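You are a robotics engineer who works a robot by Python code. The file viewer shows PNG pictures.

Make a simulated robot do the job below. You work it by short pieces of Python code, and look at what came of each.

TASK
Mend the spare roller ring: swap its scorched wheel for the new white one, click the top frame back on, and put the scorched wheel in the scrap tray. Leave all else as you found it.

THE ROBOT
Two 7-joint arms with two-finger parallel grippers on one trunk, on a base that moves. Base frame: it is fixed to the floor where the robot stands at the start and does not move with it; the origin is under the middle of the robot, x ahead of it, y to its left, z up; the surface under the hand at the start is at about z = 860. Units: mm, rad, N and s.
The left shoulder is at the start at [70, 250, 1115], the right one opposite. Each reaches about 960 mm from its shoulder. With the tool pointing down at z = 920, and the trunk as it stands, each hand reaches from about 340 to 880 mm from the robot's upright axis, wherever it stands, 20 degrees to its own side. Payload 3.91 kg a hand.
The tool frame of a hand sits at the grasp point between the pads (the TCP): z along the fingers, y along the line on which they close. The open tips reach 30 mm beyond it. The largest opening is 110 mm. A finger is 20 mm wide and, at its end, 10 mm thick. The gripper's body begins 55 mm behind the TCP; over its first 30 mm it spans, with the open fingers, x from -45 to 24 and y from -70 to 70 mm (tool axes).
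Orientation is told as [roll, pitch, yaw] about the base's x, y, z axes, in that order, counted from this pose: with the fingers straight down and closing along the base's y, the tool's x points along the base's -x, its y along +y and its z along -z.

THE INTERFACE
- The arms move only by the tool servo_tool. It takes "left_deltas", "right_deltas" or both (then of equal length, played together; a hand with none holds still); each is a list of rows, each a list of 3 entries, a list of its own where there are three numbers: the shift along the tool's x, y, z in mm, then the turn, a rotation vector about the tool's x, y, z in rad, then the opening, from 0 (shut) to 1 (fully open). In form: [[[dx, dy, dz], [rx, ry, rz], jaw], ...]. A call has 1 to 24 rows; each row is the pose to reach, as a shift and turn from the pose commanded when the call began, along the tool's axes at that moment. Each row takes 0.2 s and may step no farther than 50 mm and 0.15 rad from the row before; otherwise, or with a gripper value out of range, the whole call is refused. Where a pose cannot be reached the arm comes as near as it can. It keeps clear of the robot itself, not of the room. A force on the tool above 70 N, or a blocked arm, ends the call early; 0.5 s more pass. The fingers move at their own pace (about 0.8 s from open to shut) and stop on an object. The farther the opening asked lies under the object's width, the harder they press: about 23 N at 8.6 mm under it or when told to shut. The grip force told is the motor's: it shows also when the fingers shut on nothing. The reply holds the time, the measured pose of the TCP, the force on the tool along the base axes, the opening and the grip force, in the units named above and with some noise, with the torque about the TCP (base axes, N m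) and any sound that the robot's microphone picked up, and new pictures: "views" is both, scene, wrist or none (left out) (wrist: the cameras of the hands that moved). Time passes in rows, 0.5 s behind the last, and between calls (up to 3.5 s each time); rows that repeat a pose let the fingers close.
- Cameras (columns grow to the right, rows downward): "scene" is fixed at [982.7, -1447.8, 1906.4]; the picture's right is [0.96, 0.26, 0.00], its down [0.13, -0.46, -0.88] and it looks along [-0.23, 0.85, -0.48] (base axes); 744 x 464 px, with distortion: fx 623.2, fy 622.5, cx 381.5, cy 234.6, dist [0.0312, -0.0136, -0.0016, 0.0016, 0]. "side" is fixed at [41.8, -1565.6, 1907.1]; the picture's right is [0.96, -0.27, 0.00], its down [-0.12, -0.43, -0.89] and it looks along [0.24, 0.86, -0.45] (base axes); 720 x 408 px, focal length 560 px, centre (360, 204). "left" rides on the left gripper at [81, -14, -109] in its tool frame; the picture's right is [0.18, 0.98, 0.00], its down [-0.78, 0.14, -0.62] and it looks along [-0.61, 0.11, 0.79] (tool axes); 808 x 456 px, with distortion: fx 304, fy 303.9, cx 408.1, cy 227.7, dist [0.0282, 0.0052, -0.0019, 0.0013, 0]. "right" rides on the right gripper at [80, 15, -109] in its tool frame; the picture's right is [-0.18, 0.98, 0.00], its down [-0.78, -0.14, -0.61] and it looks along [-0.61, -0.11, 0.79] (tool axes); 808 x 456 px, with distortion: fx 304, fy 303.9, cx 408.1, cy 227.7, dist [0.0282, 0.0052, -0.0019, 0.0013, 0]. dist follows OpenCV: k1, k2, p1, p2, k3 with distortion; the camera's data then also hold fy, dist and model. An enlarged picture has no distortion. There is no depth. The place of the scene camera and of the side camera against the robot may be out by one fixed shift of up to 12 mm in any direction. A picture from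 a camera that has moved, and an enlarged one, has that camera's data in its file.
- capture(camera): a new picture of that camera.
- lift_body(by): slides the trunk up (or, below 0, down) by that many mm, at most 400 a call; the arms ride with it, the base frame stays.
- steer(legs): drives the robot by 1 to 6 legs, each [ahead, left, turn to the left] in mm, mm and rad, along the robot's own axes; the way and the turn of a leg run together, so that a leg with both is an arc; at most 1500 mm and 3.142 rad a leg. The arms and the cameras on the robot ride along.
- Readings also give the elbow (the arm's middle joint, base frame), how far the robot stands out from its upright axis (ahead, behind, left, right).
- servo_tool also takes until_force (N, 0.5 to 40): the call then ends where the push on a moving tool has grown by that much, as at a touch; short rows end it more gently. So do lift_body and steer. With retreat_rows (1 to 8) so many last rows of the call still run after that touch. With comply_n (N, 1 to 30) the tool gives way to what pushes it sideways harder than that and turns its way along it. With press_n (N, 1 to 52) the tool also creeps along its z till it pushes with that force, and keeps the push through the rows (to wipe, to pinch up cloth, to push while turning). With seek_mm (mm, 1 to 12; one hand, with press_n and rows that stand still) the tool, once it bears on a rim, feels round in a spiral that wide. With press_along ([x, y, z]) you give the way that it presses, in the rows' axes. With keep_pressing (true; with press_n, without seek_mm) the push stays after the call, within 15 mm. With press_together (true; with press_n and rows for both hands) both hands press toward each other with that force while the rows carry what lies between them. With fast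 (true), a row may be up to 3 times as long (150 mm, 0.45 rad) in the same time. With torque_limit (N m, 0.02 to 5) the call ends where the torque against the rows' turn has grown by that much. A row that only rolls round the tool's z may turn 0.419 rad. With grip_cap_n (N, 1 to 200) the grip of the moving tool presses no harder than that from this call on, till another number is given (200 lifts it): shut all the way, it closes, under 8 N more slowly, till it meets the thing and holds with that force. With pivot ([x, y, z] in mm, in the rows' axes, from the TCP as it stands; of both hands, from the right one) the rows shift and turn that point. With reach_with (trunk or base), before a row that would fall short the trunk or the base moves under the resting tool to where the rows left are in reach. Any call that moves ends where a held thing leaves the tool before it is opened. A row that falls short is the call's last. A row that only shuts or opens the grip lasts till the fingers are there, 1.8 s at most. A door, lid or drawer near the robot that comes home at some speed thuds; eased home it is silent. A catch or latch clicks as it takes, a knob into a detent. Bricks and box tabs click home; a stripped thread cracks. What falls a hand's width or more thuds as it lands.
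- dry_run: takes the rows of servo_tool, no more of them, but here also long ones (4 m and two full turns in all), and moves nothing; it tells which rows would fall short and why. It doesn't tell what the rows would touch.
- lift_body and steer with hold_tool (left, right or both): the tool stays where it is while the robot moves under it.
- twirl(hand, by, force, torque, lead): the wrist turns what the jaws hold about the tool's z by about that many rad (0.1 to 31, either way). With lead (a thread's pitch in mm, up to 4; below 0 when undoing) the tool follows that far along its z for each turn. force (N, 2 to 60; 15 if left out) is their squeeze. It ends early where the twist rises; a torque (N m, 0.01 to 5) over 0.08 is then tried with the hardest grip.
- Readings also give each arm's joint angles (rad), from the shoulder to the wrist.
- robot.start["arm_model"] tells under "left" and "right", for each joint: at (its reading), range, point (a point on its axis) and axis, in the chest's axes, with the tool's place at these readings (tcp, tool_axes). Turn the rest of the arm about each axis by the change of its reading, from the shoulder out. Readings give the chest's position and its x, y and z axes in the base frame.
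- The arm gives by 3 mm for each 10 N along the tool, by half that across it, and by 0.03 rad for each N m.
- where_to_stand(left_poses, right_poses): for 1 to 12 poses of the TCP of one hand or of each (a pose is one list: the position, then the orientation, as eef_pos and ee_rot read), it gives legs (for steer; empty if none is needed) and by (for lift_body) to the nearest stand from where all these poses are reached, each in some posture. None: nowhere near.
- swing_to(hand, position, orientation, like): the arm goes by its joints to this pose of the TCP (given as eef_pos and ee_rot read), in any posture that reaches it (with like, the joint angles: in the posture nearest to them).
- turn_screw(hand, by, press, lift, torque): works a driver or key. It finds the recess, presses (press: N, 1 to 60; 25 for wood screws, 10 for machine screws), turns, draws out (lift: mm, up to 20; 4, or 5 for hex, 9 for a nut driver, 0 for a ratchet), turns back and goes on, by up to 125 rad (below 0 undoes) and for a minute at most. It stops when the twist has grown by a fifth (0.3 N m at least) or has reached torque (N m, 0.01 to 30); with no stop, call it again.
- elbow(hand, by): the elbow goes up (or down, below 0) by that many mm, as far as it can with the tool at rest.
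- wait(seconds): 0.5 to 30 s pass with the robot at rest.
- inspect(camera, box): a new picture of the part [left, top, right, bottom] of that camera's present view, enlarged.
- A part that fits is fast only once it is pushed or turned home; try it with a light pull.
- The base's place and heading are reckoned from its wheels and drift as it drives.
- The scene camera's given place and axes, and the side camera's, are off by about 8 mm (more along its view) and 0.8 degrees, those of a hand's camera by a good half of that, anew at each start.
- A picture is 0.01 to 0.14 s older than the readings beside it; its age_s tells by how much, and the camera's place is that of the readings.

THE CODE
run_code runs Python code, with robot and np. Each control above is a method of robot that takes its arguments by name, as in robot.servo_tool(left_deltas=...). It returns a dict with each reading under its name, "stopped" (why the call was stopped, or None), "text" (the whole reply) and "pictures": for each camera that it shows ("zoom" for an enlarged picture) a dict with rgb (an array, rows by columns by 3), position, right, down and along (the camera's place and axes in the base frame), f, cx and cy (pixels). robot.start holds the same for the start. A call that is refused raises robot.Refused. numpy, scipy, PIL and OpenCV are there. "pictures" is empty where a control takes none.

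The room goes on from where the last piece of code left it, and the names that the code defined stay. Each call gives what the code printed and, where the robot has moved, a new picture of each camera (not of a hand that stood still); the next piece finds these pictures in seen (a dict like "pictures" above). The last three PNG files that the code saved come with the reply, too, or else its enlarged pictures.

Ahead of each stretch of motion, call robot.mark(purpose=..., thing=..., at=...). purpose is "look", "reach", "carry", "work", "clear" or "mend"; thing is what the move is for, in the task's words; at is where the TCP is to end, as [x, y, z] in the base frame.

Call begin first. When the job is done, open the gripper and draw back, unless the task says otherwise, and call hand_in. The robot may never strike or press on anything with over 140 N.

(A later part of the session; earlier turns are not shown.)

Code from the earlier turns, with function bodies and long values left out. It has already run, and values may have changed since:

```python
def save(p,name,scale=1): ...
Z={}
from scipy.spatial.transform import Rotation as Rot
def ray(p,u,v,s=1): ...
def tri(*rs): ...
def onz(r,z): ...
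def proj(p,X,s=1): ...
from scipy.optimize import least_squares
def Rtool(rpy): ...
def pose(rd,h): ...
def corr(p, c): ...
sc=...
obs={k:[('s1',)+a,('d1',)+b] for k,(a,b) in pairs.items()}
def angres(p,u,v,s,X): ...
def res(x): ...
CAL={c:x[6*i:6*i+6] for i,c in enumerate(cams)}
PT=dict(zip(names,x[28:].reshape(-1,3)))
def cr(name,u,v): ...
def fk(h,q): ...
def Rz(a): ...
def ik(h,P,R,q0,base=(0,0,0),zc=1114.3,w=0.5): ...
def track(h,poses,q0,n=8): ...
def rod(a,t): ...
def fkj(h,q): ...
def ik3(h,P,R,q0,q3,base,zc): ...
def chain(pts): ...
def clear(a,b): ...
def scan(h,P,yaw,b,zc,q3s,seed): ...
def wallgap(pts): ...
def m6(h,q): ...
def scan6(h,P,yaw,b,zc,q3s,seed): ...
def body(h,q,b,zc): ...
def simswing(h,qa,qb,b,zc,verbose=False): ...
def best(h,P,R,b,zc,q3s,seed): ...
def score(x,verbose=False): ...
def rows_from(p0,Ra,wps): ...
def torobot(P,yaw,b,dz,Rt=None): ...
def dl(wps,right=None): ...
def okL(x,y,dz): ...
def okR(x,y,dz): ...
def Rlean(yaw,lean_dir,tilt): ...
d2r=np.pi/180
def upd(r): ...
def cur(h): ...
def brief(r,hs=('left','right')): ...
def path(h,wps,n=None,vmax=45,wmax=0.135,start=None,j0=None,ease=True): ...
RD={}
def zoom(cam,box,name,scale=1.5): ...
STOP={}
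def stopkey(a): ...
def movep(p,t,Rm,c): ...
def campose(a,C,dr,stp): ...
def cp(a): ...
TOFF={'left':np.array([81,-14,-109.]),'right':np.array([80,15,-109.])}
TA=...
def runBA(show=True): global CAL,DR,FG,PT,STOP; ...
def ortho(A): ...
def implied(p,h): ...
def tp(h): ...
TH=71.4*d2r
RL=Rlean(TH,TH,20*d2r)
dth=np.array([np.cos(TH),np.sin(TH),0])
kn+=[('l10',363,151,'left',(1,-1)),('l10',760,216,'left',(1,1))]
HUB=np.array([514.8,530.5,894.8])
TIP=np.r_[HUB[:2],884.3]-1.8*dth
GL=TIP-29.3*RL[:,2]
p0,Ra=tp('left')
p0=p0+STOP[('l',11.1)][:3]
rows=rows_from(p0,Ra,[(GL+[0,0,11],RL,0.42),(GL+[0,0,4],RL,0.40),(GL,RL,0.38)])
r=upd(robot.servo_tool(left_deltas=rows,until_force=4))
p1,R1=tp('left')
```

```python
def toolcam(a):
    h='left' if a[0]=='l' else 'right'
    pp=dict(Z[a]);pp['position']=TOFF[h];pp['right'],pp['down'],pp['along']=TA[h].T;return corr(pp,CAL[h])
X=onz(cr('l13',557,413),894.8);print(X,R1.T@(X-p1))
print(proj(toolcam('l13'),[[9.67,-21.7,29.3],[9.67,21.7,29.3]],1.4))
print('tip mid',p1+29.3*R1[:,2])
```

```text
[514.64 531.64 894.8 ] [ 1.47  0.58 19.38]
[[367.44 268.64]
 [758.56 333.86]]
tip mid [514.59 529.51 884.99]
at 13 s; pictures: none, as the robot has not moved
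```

```python
d=R1.T@np.array([0,0,-0.6])+[0,0.5,0]
r=upd(robot.servo_tool(left_deltas=[[d.tolist(),[0,0,0],0.25],[d.tolist(),[0,0,0],0.0],[d.tolist(),[0,0,0],0.0]]));brief(r,['left'])
SEAT=tp('left');SEATrd=cur('left');print(SEAT[0])
REF={'full':robot.capture(camera='left')['pictures']['left']}
zoom('left',[300,100,500,240],'l14',1.4);zoom('left',[140,0,320,130],'l15',1.4);zoom('left',[500,40,680,180],'l16',1.4)
```

```text
stopped: None clock 13.7 base [185.2, 57.9, 0.33] chest [191.8, 63.9, 1236.3]
left [516.9 537.3 912.2] [-0.004, 0.354, 1.238] F [-0.1, -0.4, 2.1] T [0.0, -0.03, -0.02] w 30.8 g 22.7 
    q [1.963, -0.253, 2.487, 1.916, 1.208, 1.031, 2.777] elbow [548.4, 355.3, 1369.8]
["left joints allow a turn about the tool's z of: [5.76, -0.175]"]
[517.4  538.81 912.25]
at 14 s; pictures: scene, left, side, l14.png, l15.png, l16.png
```

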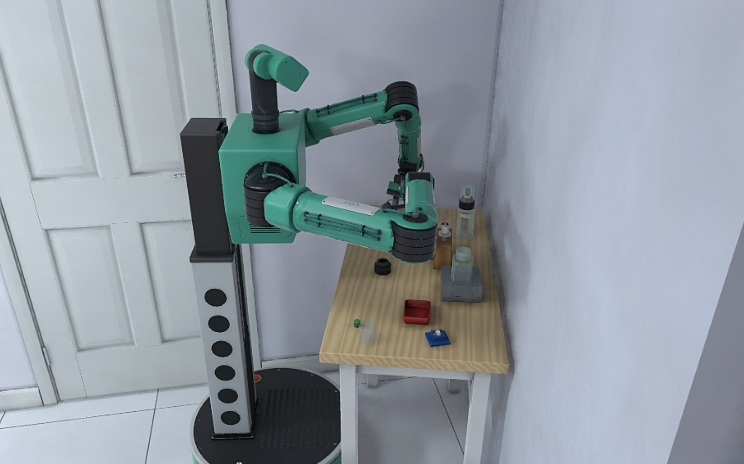

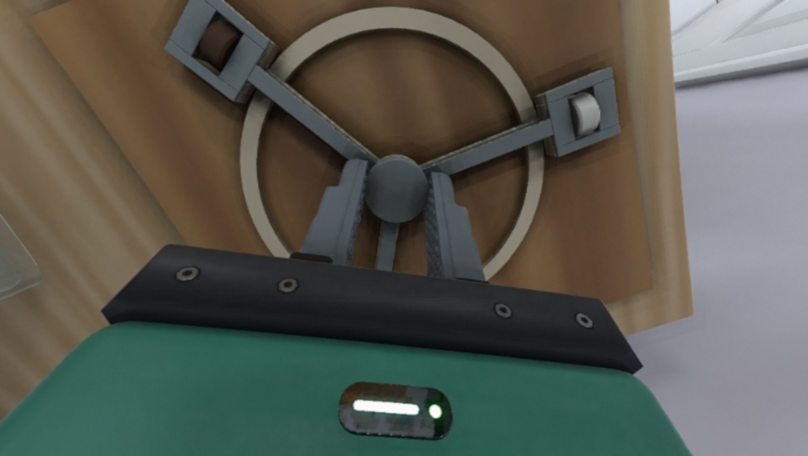

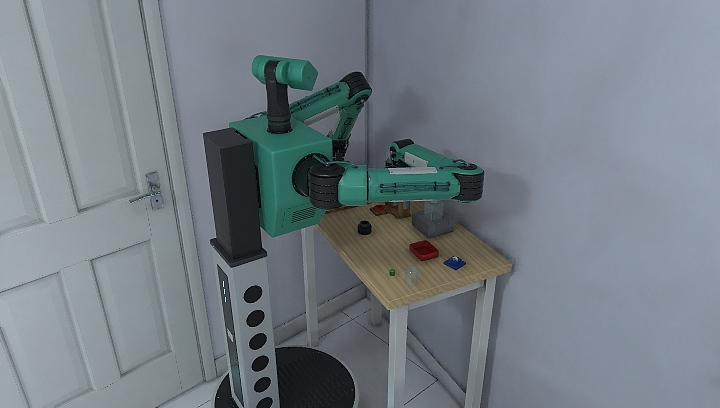

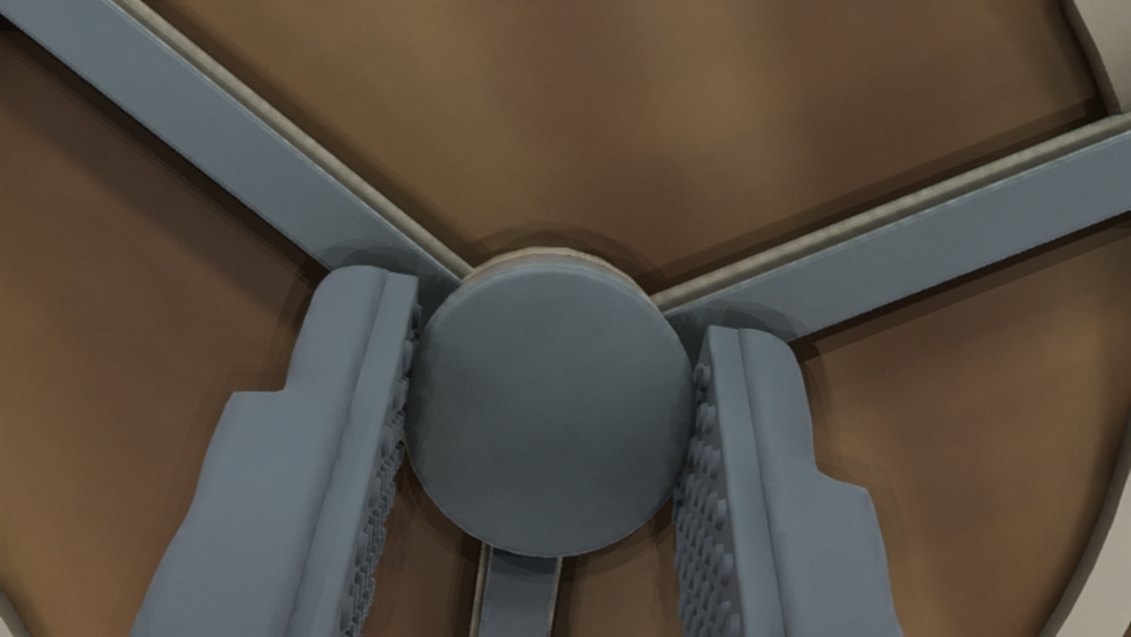

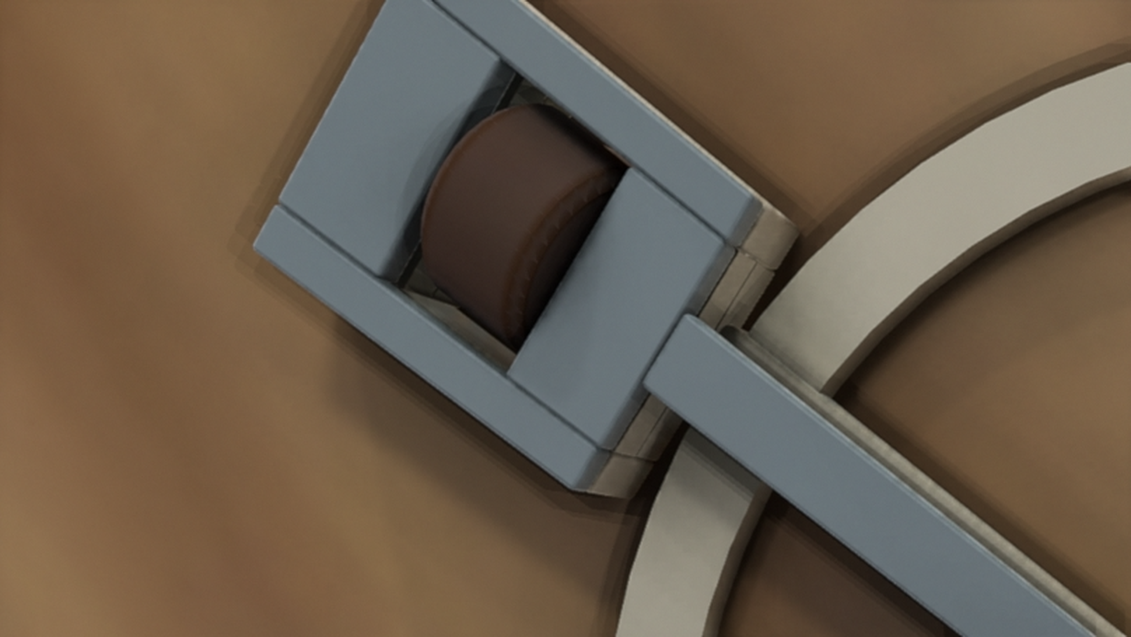

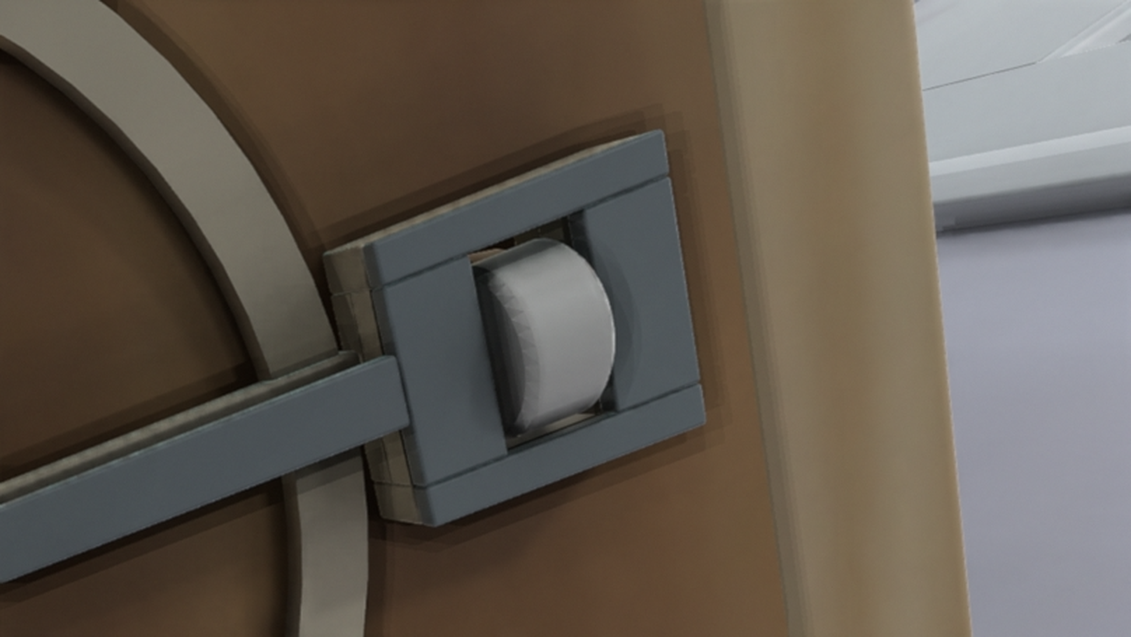

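```python
def rel(h,ds,jaw,R=None):
    R=cur(h)[1] if R is None else R
    return [[(R.T@np.array(d,float)).round(3).tolist(),[0,0,0],jaw] for d in ds]
robot.mark(purpose='work',thing='top frame of the roller ring',at=(SEAT[0]+[0,0,9]).round().tolist())
r=upd(robot.servo_tool(left_deltas=rel('left',[(0,0,z) for z in (1.5,3,4.5,6,7.5,9)],0.0,SEAT[1]),until_force=25));brief(r,['left']);print(tp('left')[0]-SEAT[0])
zoom('left',[140,0,320,130],'l17',1.4);zoom('left',[500,40,680,180],'l18',1.4);zoom('right',[700,130,808,240],'r10',1.4)
```

```text
stopped: None clock 15.6 base [185.2, 57.9, 0.33] chest [192.0, 64.0, 1236.2]
left [516.6 540.  918.4] [-0.002, 0.354, 1.238] F [0.0, -0.7, -1.7] T [0.0, 0.02, 0.02] w 30.7 g 23.0 
    q [1.974, -0.258, 2.478, 1.922, 1.199, 1.042, 2.78] elbow [549.2, 351.6, 1372.6]
["left joints allow a turn about the tool's z of: [5.76, -0.175]"]
[0.44 0.33 5.61]
at 16 s; pictures: scene, left, side, l17.png, l18.png, r10.png
```

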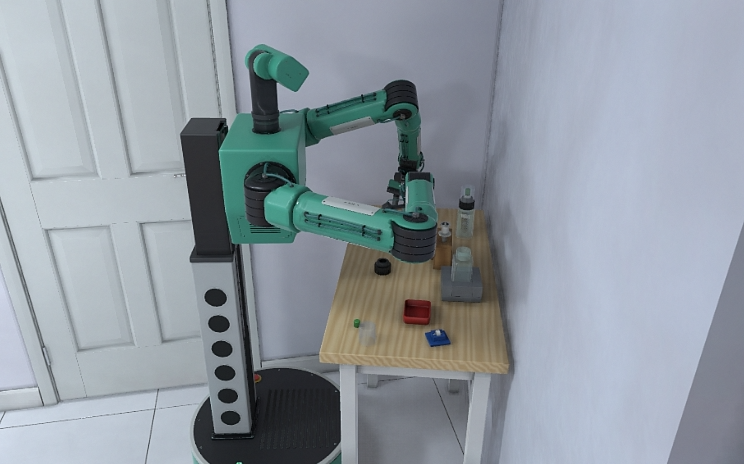

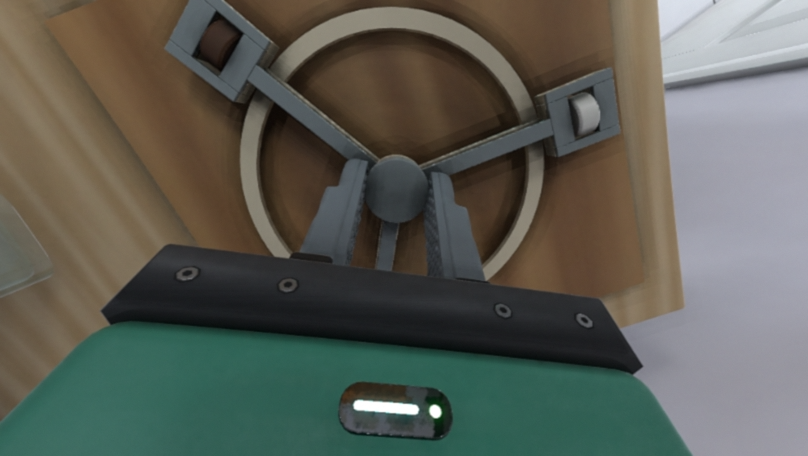

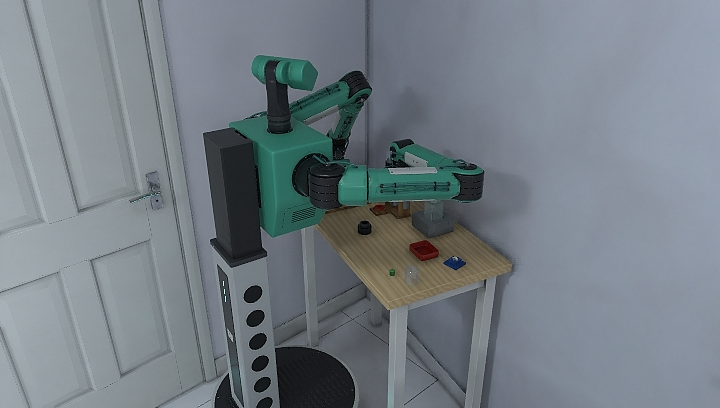

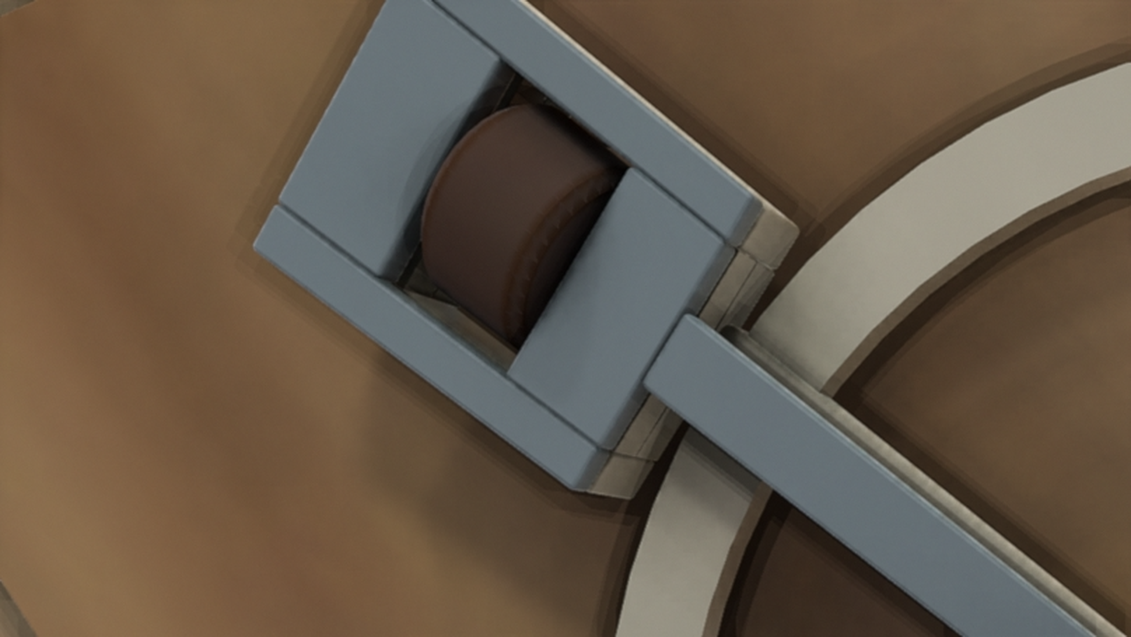

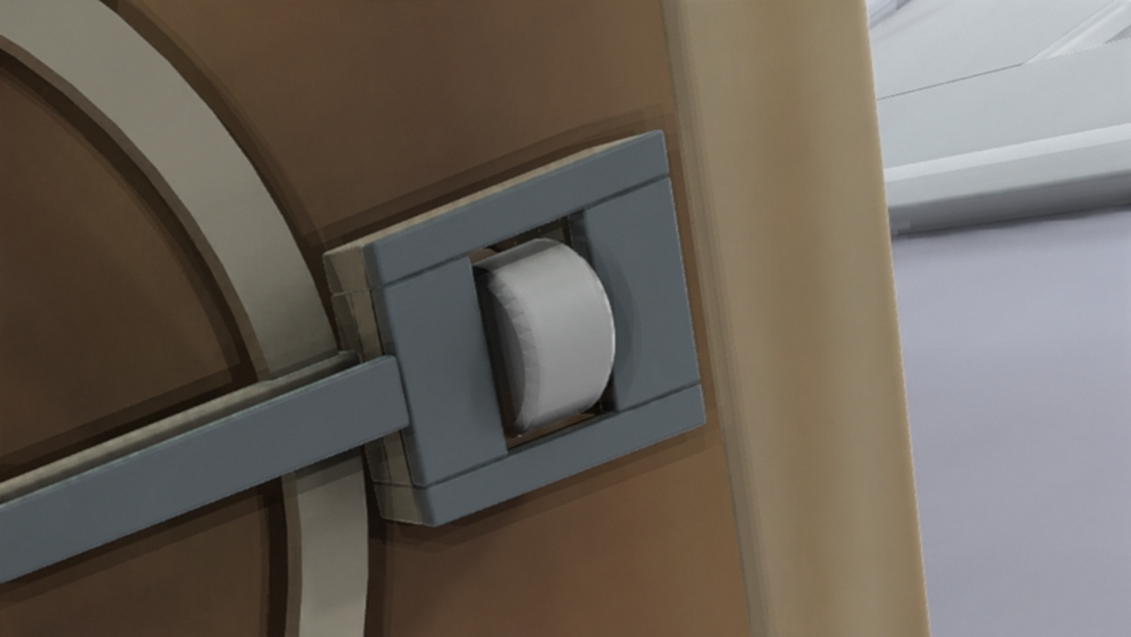

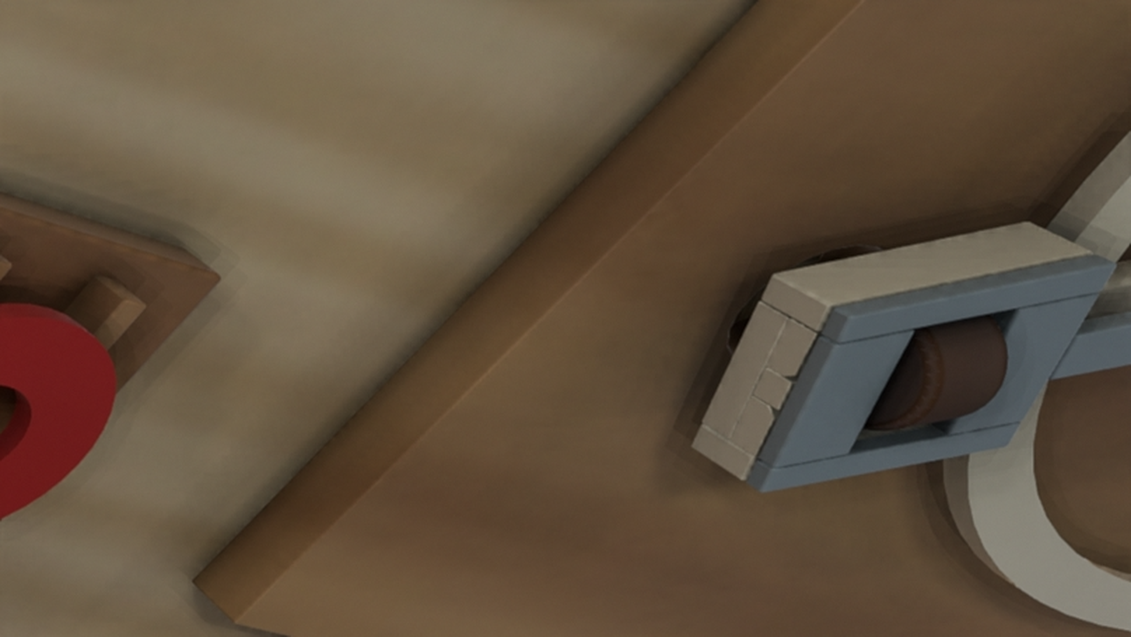

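```python
C0=HUB[:2]
for a,uvs in [('l7',[(800,97),(800,143),(417,470),(458,470)]),('l10',[(1056,160),(1003,160),(40,200)]),('s1',[(400,540),(400,560),(846,380),(803,380)])]:
    print(a,[round(float(np.linalg.norm(onz(cr(a,*uv),875)[:2]-C0)),1) for uv in uvs])
print('band foot',np.linalg.norm(onz(cr('s1',400,579),871)[:2]-C0))
def cloud(p,R,w):
    def box(x0,x1,y0,y1,z0,z1,s=7):
        g=np.stack(np.meshgrid(*[np.linspace(a,b,max(2,int((b-a)/s)+1)) for a,b in((x0,x1),(y0,y1),(z0,z1))]),-1).reshape(-1,3);return g
    L=[box(-10,10,w/2,w/2+14,-55,30),box(-10,10,-w/2-14,-w/2,-55,30),box(-45,26,-70,70,-85,-55),box(-52,30,-62,62,-125,-85),box(-42,42,-42,42,-190,-125,12),box(-55,55,-55,55,-245,-160,14),box(58,108,-38,38,-140,-92),box(30,70,-15,15,-150,-120)]
    return p+np.concatenate(L)@R.T
from scipy.spatial import cKDTree
PSI=-70*d2r;TAU=48*d2r;RH=Rlean(PSI,PSI,TAU);dpsi=np.array([np.cos(PSI),np.sin(PSI),0])
EDGE=np.r_[C0,875]+52.5*dpsi;GH=EDGE-RH@[-9.7,0,29.3];print('hold TCP',GH,RH[:,2])
LC=cKDTree(cloud(*SEAT,31))
print('gap',LC.query(cloud(GH,RH,110))[0].min())
hov=GH+[0,0,14]+8*dpsi
wR=[((590,300,985),Rlean(-45*d2r,PSI,34*d2r),0.9),(hov+45*dpsi+[0,0,22],RH,1.0),(hov,RH,1.0)]
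st=tp('right');ra=path('right',wR,start=st)
OBS=np.array([[727,299,1000],[727,299,960],[712,375,965],[808,160,995],[549,206,895],[651,348,882]])
for i,row in enumerate(ra):
    P=st[0]+st[1]@row[0];R=st[1]@Rot.from_rotvec(row[1]).as_matrix();c=cloud(P,R,110*row[2])
    print(i,P.round(),round(LC.query(c)[0].min()),cKDTree(c).query(OBS)[0].round(),round(c[:,2].min()))
print(robot.dry_run(right_deltas=ra+rows_from(*st,[(GH-[0,0,5],RH,1)]))['text'])
```

```text
l7 [81.8, 73.5, 81.9, 73.5]
l10 [82.3, 73.9, 73.9]
s1 [72.7, 80.6, 82.2, 74.0]
band foot 80.51564118171883
hold TCP [537.98 466.8  901.81] [-0.25  0.7  -0.67]
gap 1.7418304439977426
0 [ 664.  141. 1014.] 275 [121. 147. 191. 112. 134. 203.] 984
1 [ 659.  144. 1014.] 277 [118. 143. 189. 115. 129. 197.] 982
2 [ 654.  151. 1013.] 273 [113. 137. 186. 118. 125. 189.] 979
3 [ 648.  160. 1012.] 264 [108. 129. 181. 122. 122. 178.] 975
4 [ 642.  171. 1010.] 254 [102. 120. 172. 125. 119. 167.] 972
5 [ 636.  185. 1008.] 242 [ 94. 110. 158. 129. 116. 154.] 968
6 [ 629.  200. 1005.] 229 [ 87. 102. 143. 135. 101. 141.] 963
7 [ 622.  217. 1002.] 210 [ 79.  96. 128. 139.  86. 128.] 959
8 [615. 235. 999.] 193 [ 70.  92. 114. 145.  73. 116.] 954
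9 [608. 254. 995.] 177 [ 62.  92. 100. 152.  64. 106.] 950
10 [600. 273. 991.] 162 [ 56.  87.  89. 158.  62.  97.] 946
11 [592. 294. 987.] 150 [ 53.  81.  81. 163.  72.  90.] 941
12 [585. 316. 980.] 137 [ 51.  73.  77. 163.  93.  84.] 938
13 [577. 345. 970.] 115 [ 53.  69.  75. 161.  89.  82.] 931
14 [568. 378. 956.] 90 [ 56.  71.  60. 158.  99.  88.] 922
15 [558. 412. 940.] 61 [ 65.  74.  62. 157. 110.  67.] 912
16 [547. 442. 925.] 27 [ 68.  82.  69. 173. 120.  67.] 898
17 [541. 459. 916.] 8 [ 70.  86.  71. 185. 124.  68.] 888
every row is in reach
at 16 s; pictures: scene, side
```

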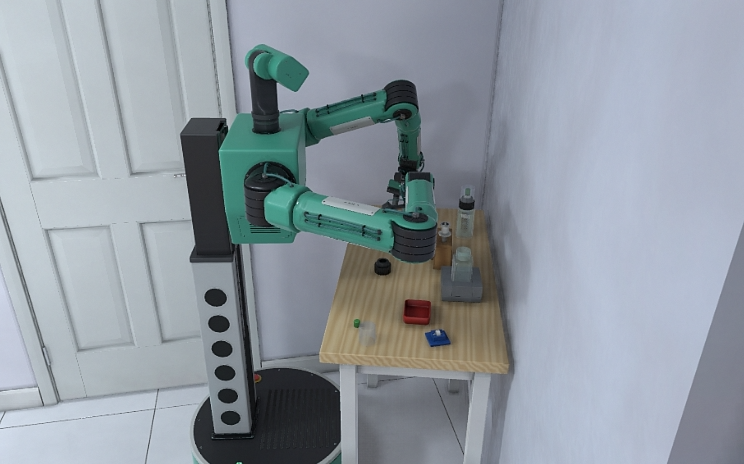

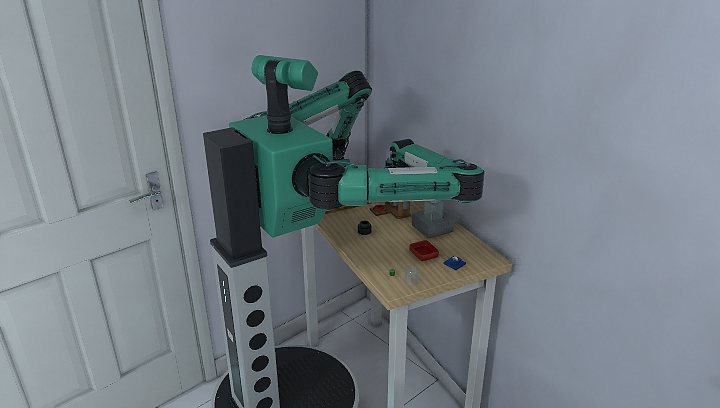

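```python
for a,(u0,u1) in [('d6',(692,797)),('d12',(616,760))]:
    p=cp(a);c=pose(RD.get(a,robot.start),'right');X=c[0]+c[1]@[89,16,-119];print(a,(u1-u0)*np.linalg.norm(X-p['position'])/(p['f']*sc[a]),proj(p,X,sc[a]))
def cloud(p,R,w,h='right'):
    def box(x0,x1,y0,y1,z0,z1,s=6):
        return np.stack(np.meshgrid(*[np.linspace(a,b,max(2,int((b-a)/s)+1)) for a,b in((x0,x1),(y0,y1),(z0,z1))]),-1).reshape(-1,3)
    cam=box(-14,14,-14,14,-28,2,4)@TA[h].T+TOFF[h];yy=TOFF[h][1]
    L=[box(-10,10,w/2,w/2+14,-55,30),box(-10,10,-w/2-14,-w/2,-55,30),box(-26,26,-70,70,-85,-55),box(-52,-26,-25,25,-115,-55),box(-26,26,-62,62,-115,-85),box(-40,40,-40,40,-190,-115,10),box(-55,55,-55,55,-245,-160,12),cam,box(30,80,yy-8,yy+8,-140,-120)]
    return p+np.concatenate(L)@R.T
LCp=cloud(*SEAT,31,'left');LC=cKDTree(LCp)
for psi,tau in [(-70,48),(-70,52),(-65,50),(-60,50)]:
    Rr_=Rlean(psi*d2r,psi*d2r,tau*d2r);G=np.r_[C0,875]+52.5*np.array([np.cos(psi*d2r),np.sin(psi*d2r),0])-Rr_@[-9.7,0,29.3];c=cloud(G,Rr_,110)
    d,i=LC.query(c);j=d.argmin();print(psi,tau,d.min(),Rr_.T@(c[j]-G),cKDTree(c).query(OBS)[0].round())
```

```text
d6 30.738301278182146 [[748.4   73.83]]
d12 34.57746237122743 [[685.37 507.08]]
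-70 48 28.294934253918544 [ 105.11    5.3  -115.7 ] [ 68.  83.  78. 189. 119.  75.]
-70 52 38.46210984408566 [10. 55. 30.] [ 65.  74.  78. 179. 104.  68.]
-65 50 36.51190405805273 [ 92.13   2.96 -98.81] [ 44.  63.  58. 178. 116.  66.]
-60 50 36.69116150315431 [10. 55. 30.] [ 26.  54.  38. 178. 124.  64.]
at 16 s; pictures: none, as the robot has not moved
```

```python
TAU=50*d2r;RH=Rlean(PSI,PSI,TAU);GH=EDGE-RH@[-9.7,0,29.3]
hov=GH+[0,0,13]+6*dpsi
wR=[((588,300,985),Rlean(-45*d2r,PSI,35*d2r),0.9),(hov+45*dpsi+[0,0,22],RH,1.0),(hov,RH,1.0)]
st=tp('right');ra=path('right',wR,start=st)
la=rel('left',[(0,0,-min(8.3,2.2*(i+1))) for i in range(len(ra))],0.0,SEAT[1])
print(robot.dry_run(left_deltas=la,right_deltas=ra)['text'])
robot.mark(purpose='reach',thing='lower ring of the roller ring, to hold it down',at=GH.round().tolist())
r=upd(robot.servo_tool(left_deltas=la,right_deltas=ra));brief(r);print(tp('left')[0]-SEAT[0],tp('right')[0]-hov)
zoom('right',[220,40,620,300],'r11',1.4)
```

```text
every row is in reach
stopped: None clock 20.3 base [185.2, 57.9, 0.33] chest [193.9, 64.0, 1234.0]
left [516.9 541.1 911.8] [-0.005, 0.355, 1.24] F [-0.1, -0.2, 3.0] T [-0.02, -0.02, 0.02] w 30.7 g 22.5 
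    q [1.963, -0.255, 2.48, 1.913, 1.204, 1.04, 2.779] elbow [550.2, 355.1, 1369.3]
right [545.5 461.  914.2] [-0.003, 0.869, -1.227] F [0.2, -0.4, -1.1] T [-0.01, -0.01, -0.01] w 109.1 g 0.0 
    q [1.045, 0.051, -1.497, 1.571, -1.988, 0.745, -0.147] elbow [665.8, -42.0, 1033.1]
["left joints allow a turn about the tool's z of: [5.76, -0.175]", "right joints allow a turn about the tool's z of: [3.316, -4.363]"]
[0.98 2.29 0.4 ] [4.61 0.8  2.09]
at 20 s; pictures: scene, right, left, side, r11.png
```

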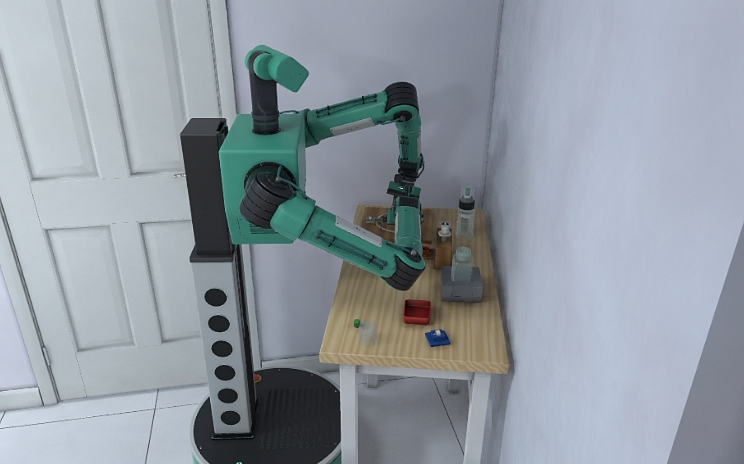

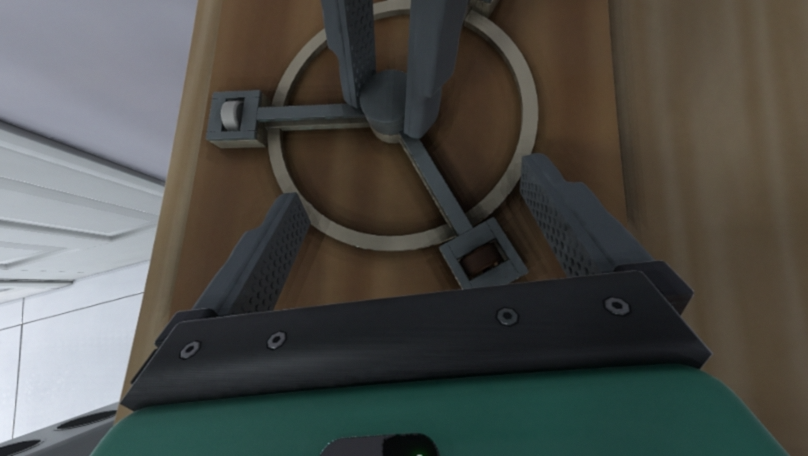

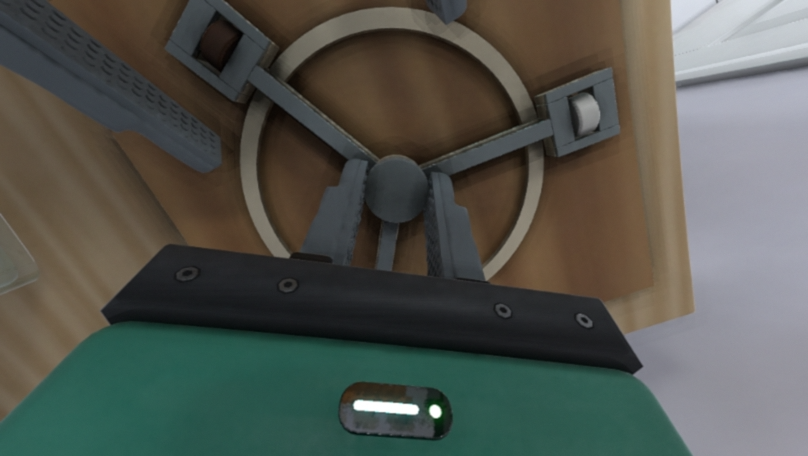

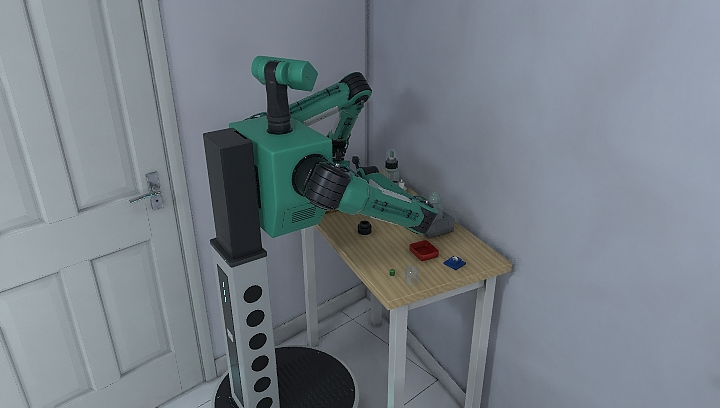

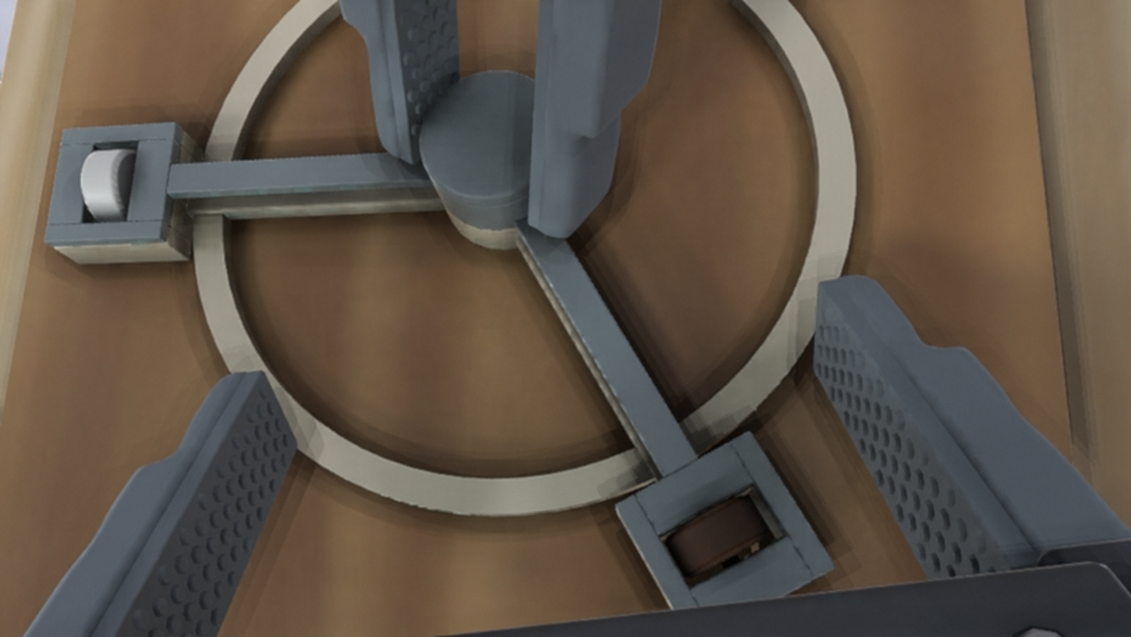

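```python
def ringpt(ang,r,t,z,C=C0):
    c,s=np.cos(ang),np.sin(ang);return np.array([C[0]+r*c-t*s,C[1]+r*s+t*c,z])
AS=TH-120*d2r;A3=TH+120*d2r
for k,a in [('scorch_a(outer,-y..)',AS),('scorch_b',AS),('scorch_c',AS),('scorch_d',AS),('p3a',A3),('p3b',A3),('p3c',A3),('p3d',A3)]:
    print(k,Rz(-a)@(PT[k]-np.r_[C0,0]))
def pnp(items,h,srot=0.004,spos=5):
    """items: [(picture name,u,v,X)] all from one stop; returns the tool pose in the ring's frame"""
    p0,Ra=implied(Z[items[0][0]],h)
    def f(x):
        p=p0+x[:3];R=Rot.from_rotvec(x[3:]).as_matrix()@Ra;r=[x[:3]/spos,x[3:]/srot]
        for a,u,v,X in items:
            tc=toolcam(a);Xl=R.T@(np.array(X)-p);mmpx=np.linalg.norm(Xl-tc['position'])/(tc['f']*sc[a])
            r.append((proj(tc,Xl,sc[a])[0]-[u,v])*mmpx/0.3)
        return np.concatenate(r)
    s=least_squares(f,np.zeros(6),loss='soft_l1',x_scale=[1,1,1,.005,.005,.005]);print('pnp shift',s.x[:3],s.x[3:]*1000,'res mm',(s.fun[6:]*0.3).round(2))
    return p0+s.x[:3],Rot.from_rotvec(s.x[3:]).as_matrix()@Ra
ZT=883.7
pk=lambda a,r,t,z=ZT: ringpt(a,100+r*15.8,t*15.8,z)
it=[('r11',45,244,pk(A3,1,1)),('r11',63,128,pk(A3,1,-1)),('r11',174,123,pk(A3,-1,-1)),('r11',163,240,pk(A3,-1,1)),('r11',615,505,pk(AS,-1,-1)),('r11',751,432,pk(AS,-1,1)),('r11',834,567,pk(AS,1,1))]
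pR,RR=pnp(it,'right');print(pR-hov,Rot.from_matrix(RR@RH.T).as_rotvec()*1000)
for sy in(1,-1):
    e=pR+RR@[-9.7,sy*55,29.3];print(e,Rz(-PSI)@(e-np.r_[C0,0]),proj(toolcam('r11'),[[-9.7,sy*55.1,29.3],[9.7,sy*55.1,29.3]],1.4))
```

```text
scorch_a(outer,-y..) [115.38 -15.23 884.12]
scorch_b [115.47  16.02 883.9 ]
scorch_c [ 83.7   16.53 883.22]
scorch_d [ 83.03 -15.15 884.29]
p3a [116.64  15.45 882.88]
p3b [116.2  -16.37 883.75]
p3c [ 84.3  -16.2  883.46]
p3d [ 83.92  15.41 883.18]
pnp shift [ 0.79 -2.79 -1.74] [-3.78 -0.81 -3.68] res mm [-0.1  -0.27  0.12  0.82  0.36  0.04 -0.96 -0.49  0.18  0.22 -0.4   0.    0.12 -0.03]
[ 5.4  -1.99  0.35] [-8.24 -0.51 -6.52]
[592.13 491.83 888.09] [ 62.79  59.44 888.09] [[814.17 369.98]
 [818.78 282.  ]]
[488.52 454.88 888.35] [ 62.07 -50.56 888.35] [[297.86 445.57]
 [262.49 370.5 ]]
at 20 s; pictures: none, as the robot has not moved
```

```python
EDGE=np.r_[C0,875]+53*dpsi;GH=EDGE-RH@[-9.7,0,29.3]
rows=rows_from(pR,RR,[(GH+[0,0,9]+3*dpsi,RH,1),(GH+[0,0,5],RH,1),(GH+[0,0,2],RH,1),(GH+[0,0,-0.5],RH,1),(GH+[0,0,-2.5],RH,1)])
r=upd(robot.servo_tool(right_deltas=rows,until_force=4));brief(r)
zoom('right',[220,40,620,300],'r12',1.4);zoom('left',[160,0,520,230],'l19',1.4)
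```

```text
stopped: stopped in row 5 (right hand): the force on the tool changed by as much as was asked; the commanded pose now lies on the row's line, as far along as the tool got clock 21.9 base [185.2, 57.9, 0.33] chest [193.9, 64.5, 1233.9]
left [516.9 541.  911.8] [-0.005, 0.355, 1.24] F [0.5, 0.3, 0.4] T [-0.04, 0.0, 0.03] w 30.7 g 22.3 
    q [1.963, -0.257, 2.48, 1.915, 1.204, 1.04, 2.779] elbow [550.2, 355.1, 1369.3]
right [535.5 468.5 903.7] [0.0, 0.878, -1.218] F [1.0, -0.5, 2.1] T [0.01, -0.03, 0.05] w 109.1 g 0.1 
    q [1.025, 0.03, -1.508, 1.545, -1.997, 0.724, -0.164] elbow [655.8, -34.0, 1027.0]
["right joints allow a turn about the tool's z of: [3.142, -4.363]", "stopped in row 5 (right hand): the force on the tool changed by as much as was asked; the commanded pose now lies on the row's line, as far along as the tool got"]
at 22 s; pictures: scene, right, side, r12.png, l19.png
```

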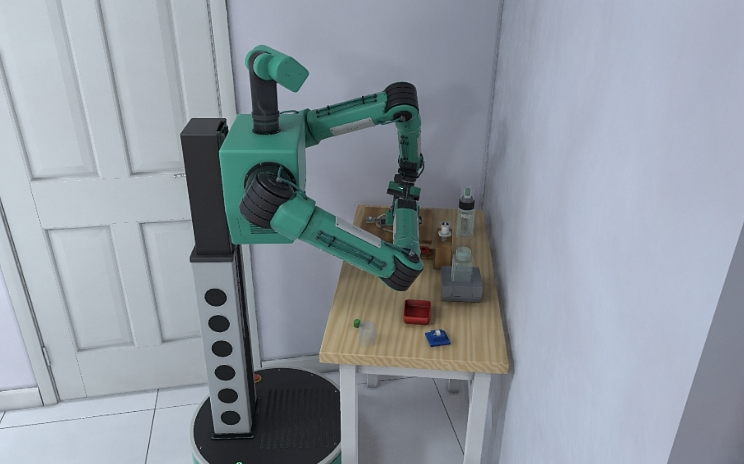

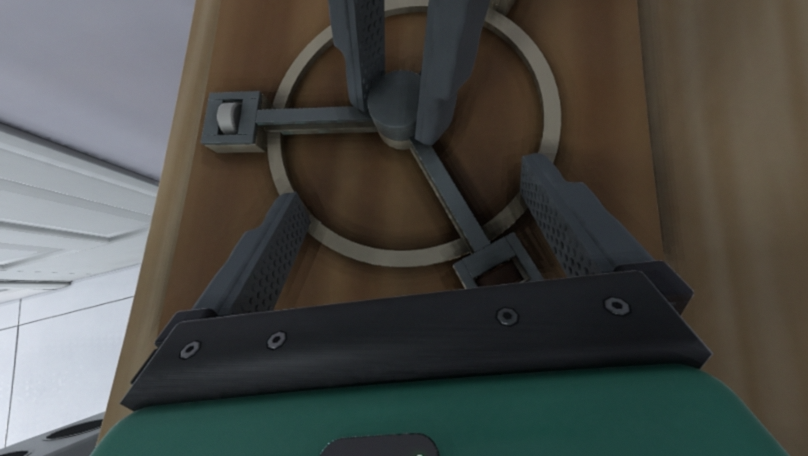

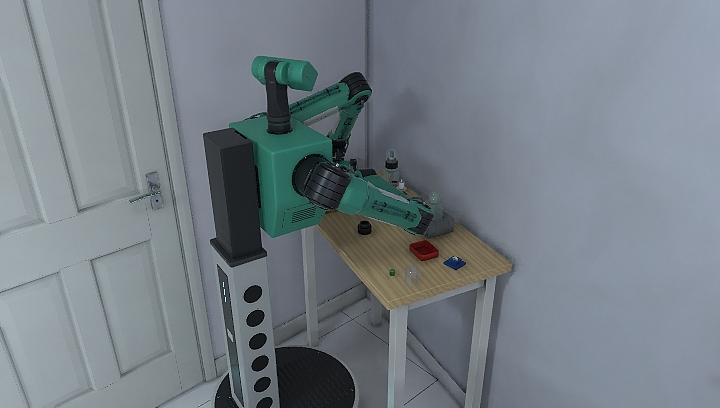

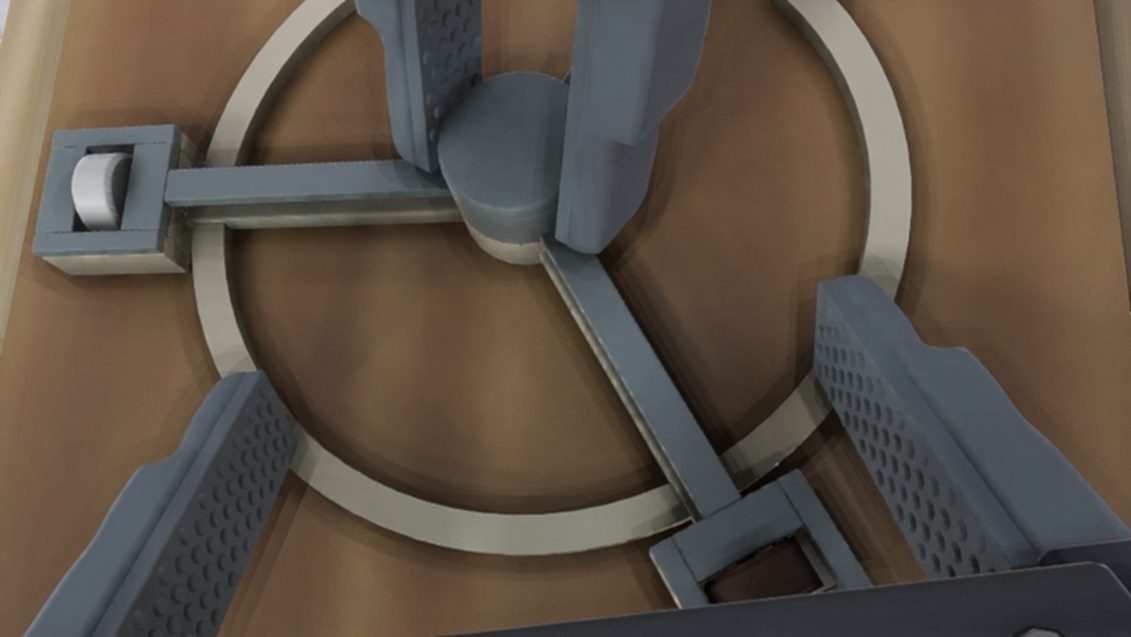

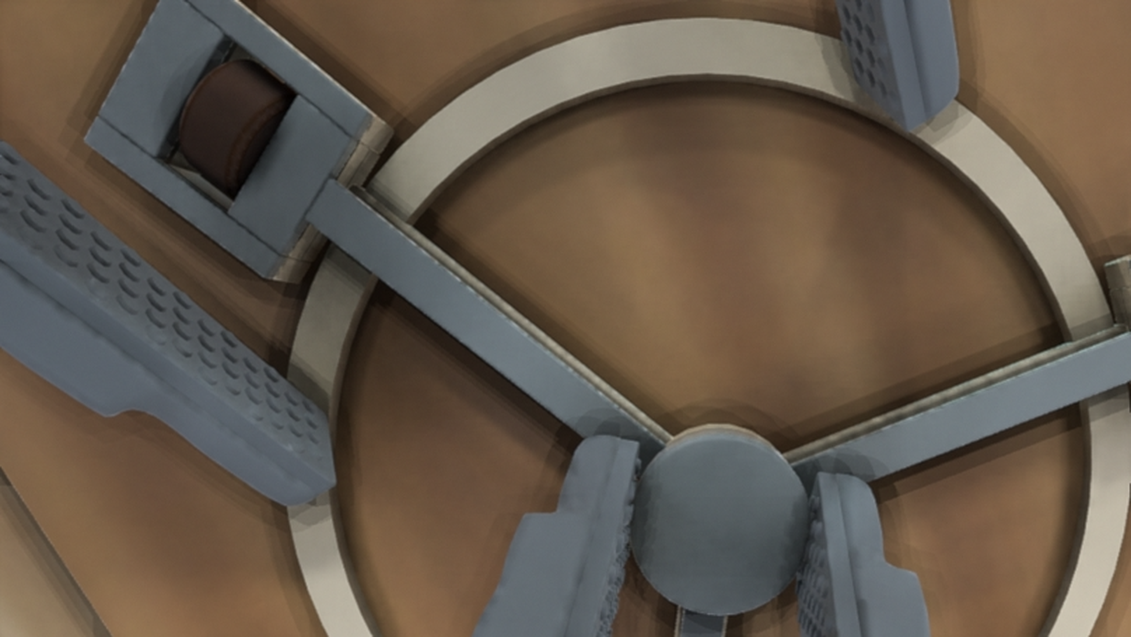

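```python
robot.mark(purpose='work',thing='lower ring of the roller ring, held down',at=cur('right')[0].round().tolist())
dn=(RH.T@np.array([0,0,-1.])).tolist()
r=upd(robot.servo_tool(right_deltas=[[[0,0,0],[0,0,0],1.0]]*4,press_n=24,press_along=dn,keep_pressing=True));brief(r)
```

```text
stopped: None clock 22.8 base [185.2, 57.9, 0.33] chest [191.3, 64.2, 1234.6]
left [516.8 540.9 911.8] [-0.006, 0.353, 1.239] F [1.3, 2.8, -1.6] T [-0.06, 0.02, -0.01] w 30.7 g 22.7 
    q [1.962, -0.255, 2.48, 1.911, 1.204, 1.04, 2.78] elbow [549.8, 354.7, 1370.2]
right [535.1 468.1 902. ] [-0.002, 0.898, -1.216] F [0.6, 1.4, 23.4] T [0.34, 0.26, -0.05] w 109.1 g 0.0 
    q [1.012, 0.033, -1.504, 1.539, -1.99, 0.702, -0.183] elbow [653.6, -33.0, 1022.8]
["right joints allow a turn about the tool's z of: [2.967, -4.363]"]
at 23 s; pictures: scene, side
```

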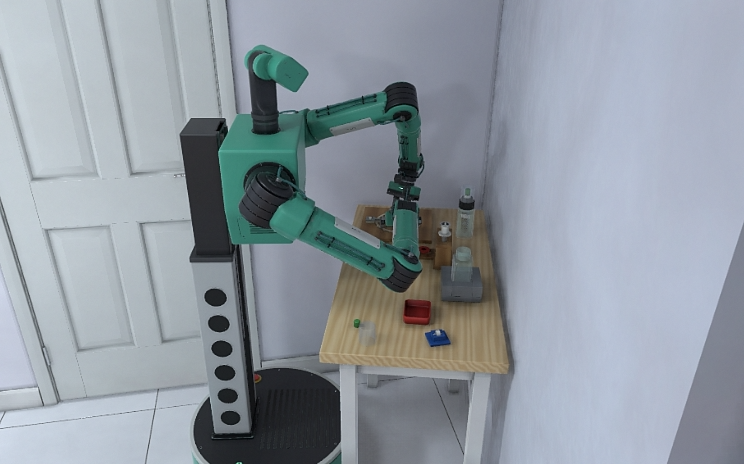

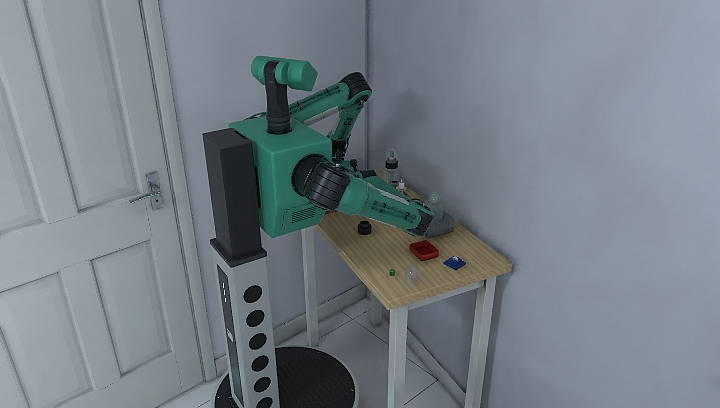

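```python
robot.mark(purpose='work',thing='top frame of the roller ring',at=(SEAT[0]+[0,0,10]).round().tolist())
r=upd(robot.servo_tool(left_deltas=rel('left',[(0.02*z,0.04*z,z) for z in (1.5,3,4.5,6,7.5,9,10.5)],0.0,SEAT[1]),until_force=18));brief(r);print(tp('left')[0]-SEAT[0])
zoom('right',[180,0,620,300],'r13',1.4);zoom('left',[140,0,320,130],'l20',1.4);zoom('left',[500,40,680,180],'l21',1.4)
```

```text
stopped: None clock 25.2 base [185.2, 57.9, 0.33] chest [192.8, 63.4, 1235.6]
left [516.9 538.8 922.8] [-0.004, 0.353, 1.239] F [-0.1, -0.4, 0.2] T [0.0, -0.04, 0.0] w 30.7 g 22.4 
    q [1.979, -0.265, 2.468, 1.916, 1.192, 1.058, 2.789] elbow [549.5, 350.9, 1375.3]
right [535.  467.6 901.9] [-0.003, 0.9, -1.217] F [0.3, -0.2, 23.1] T [0.37, 0.27, -0.03] w 109.1 g 0.0 
    q [1.012, 0.033, -1.504, 1.539, -1.988, 0.7, -0.183] elbow [653.6, -33.0, 1022.8]
["left joints allow a turn about the tool's z of: [5.76, -0.175]", 'heard: pop']
[ 2.97  1.51 11.1 ]
at 25 s; pictures: scene, left, side, r13.png, l20.png, l21.png
```

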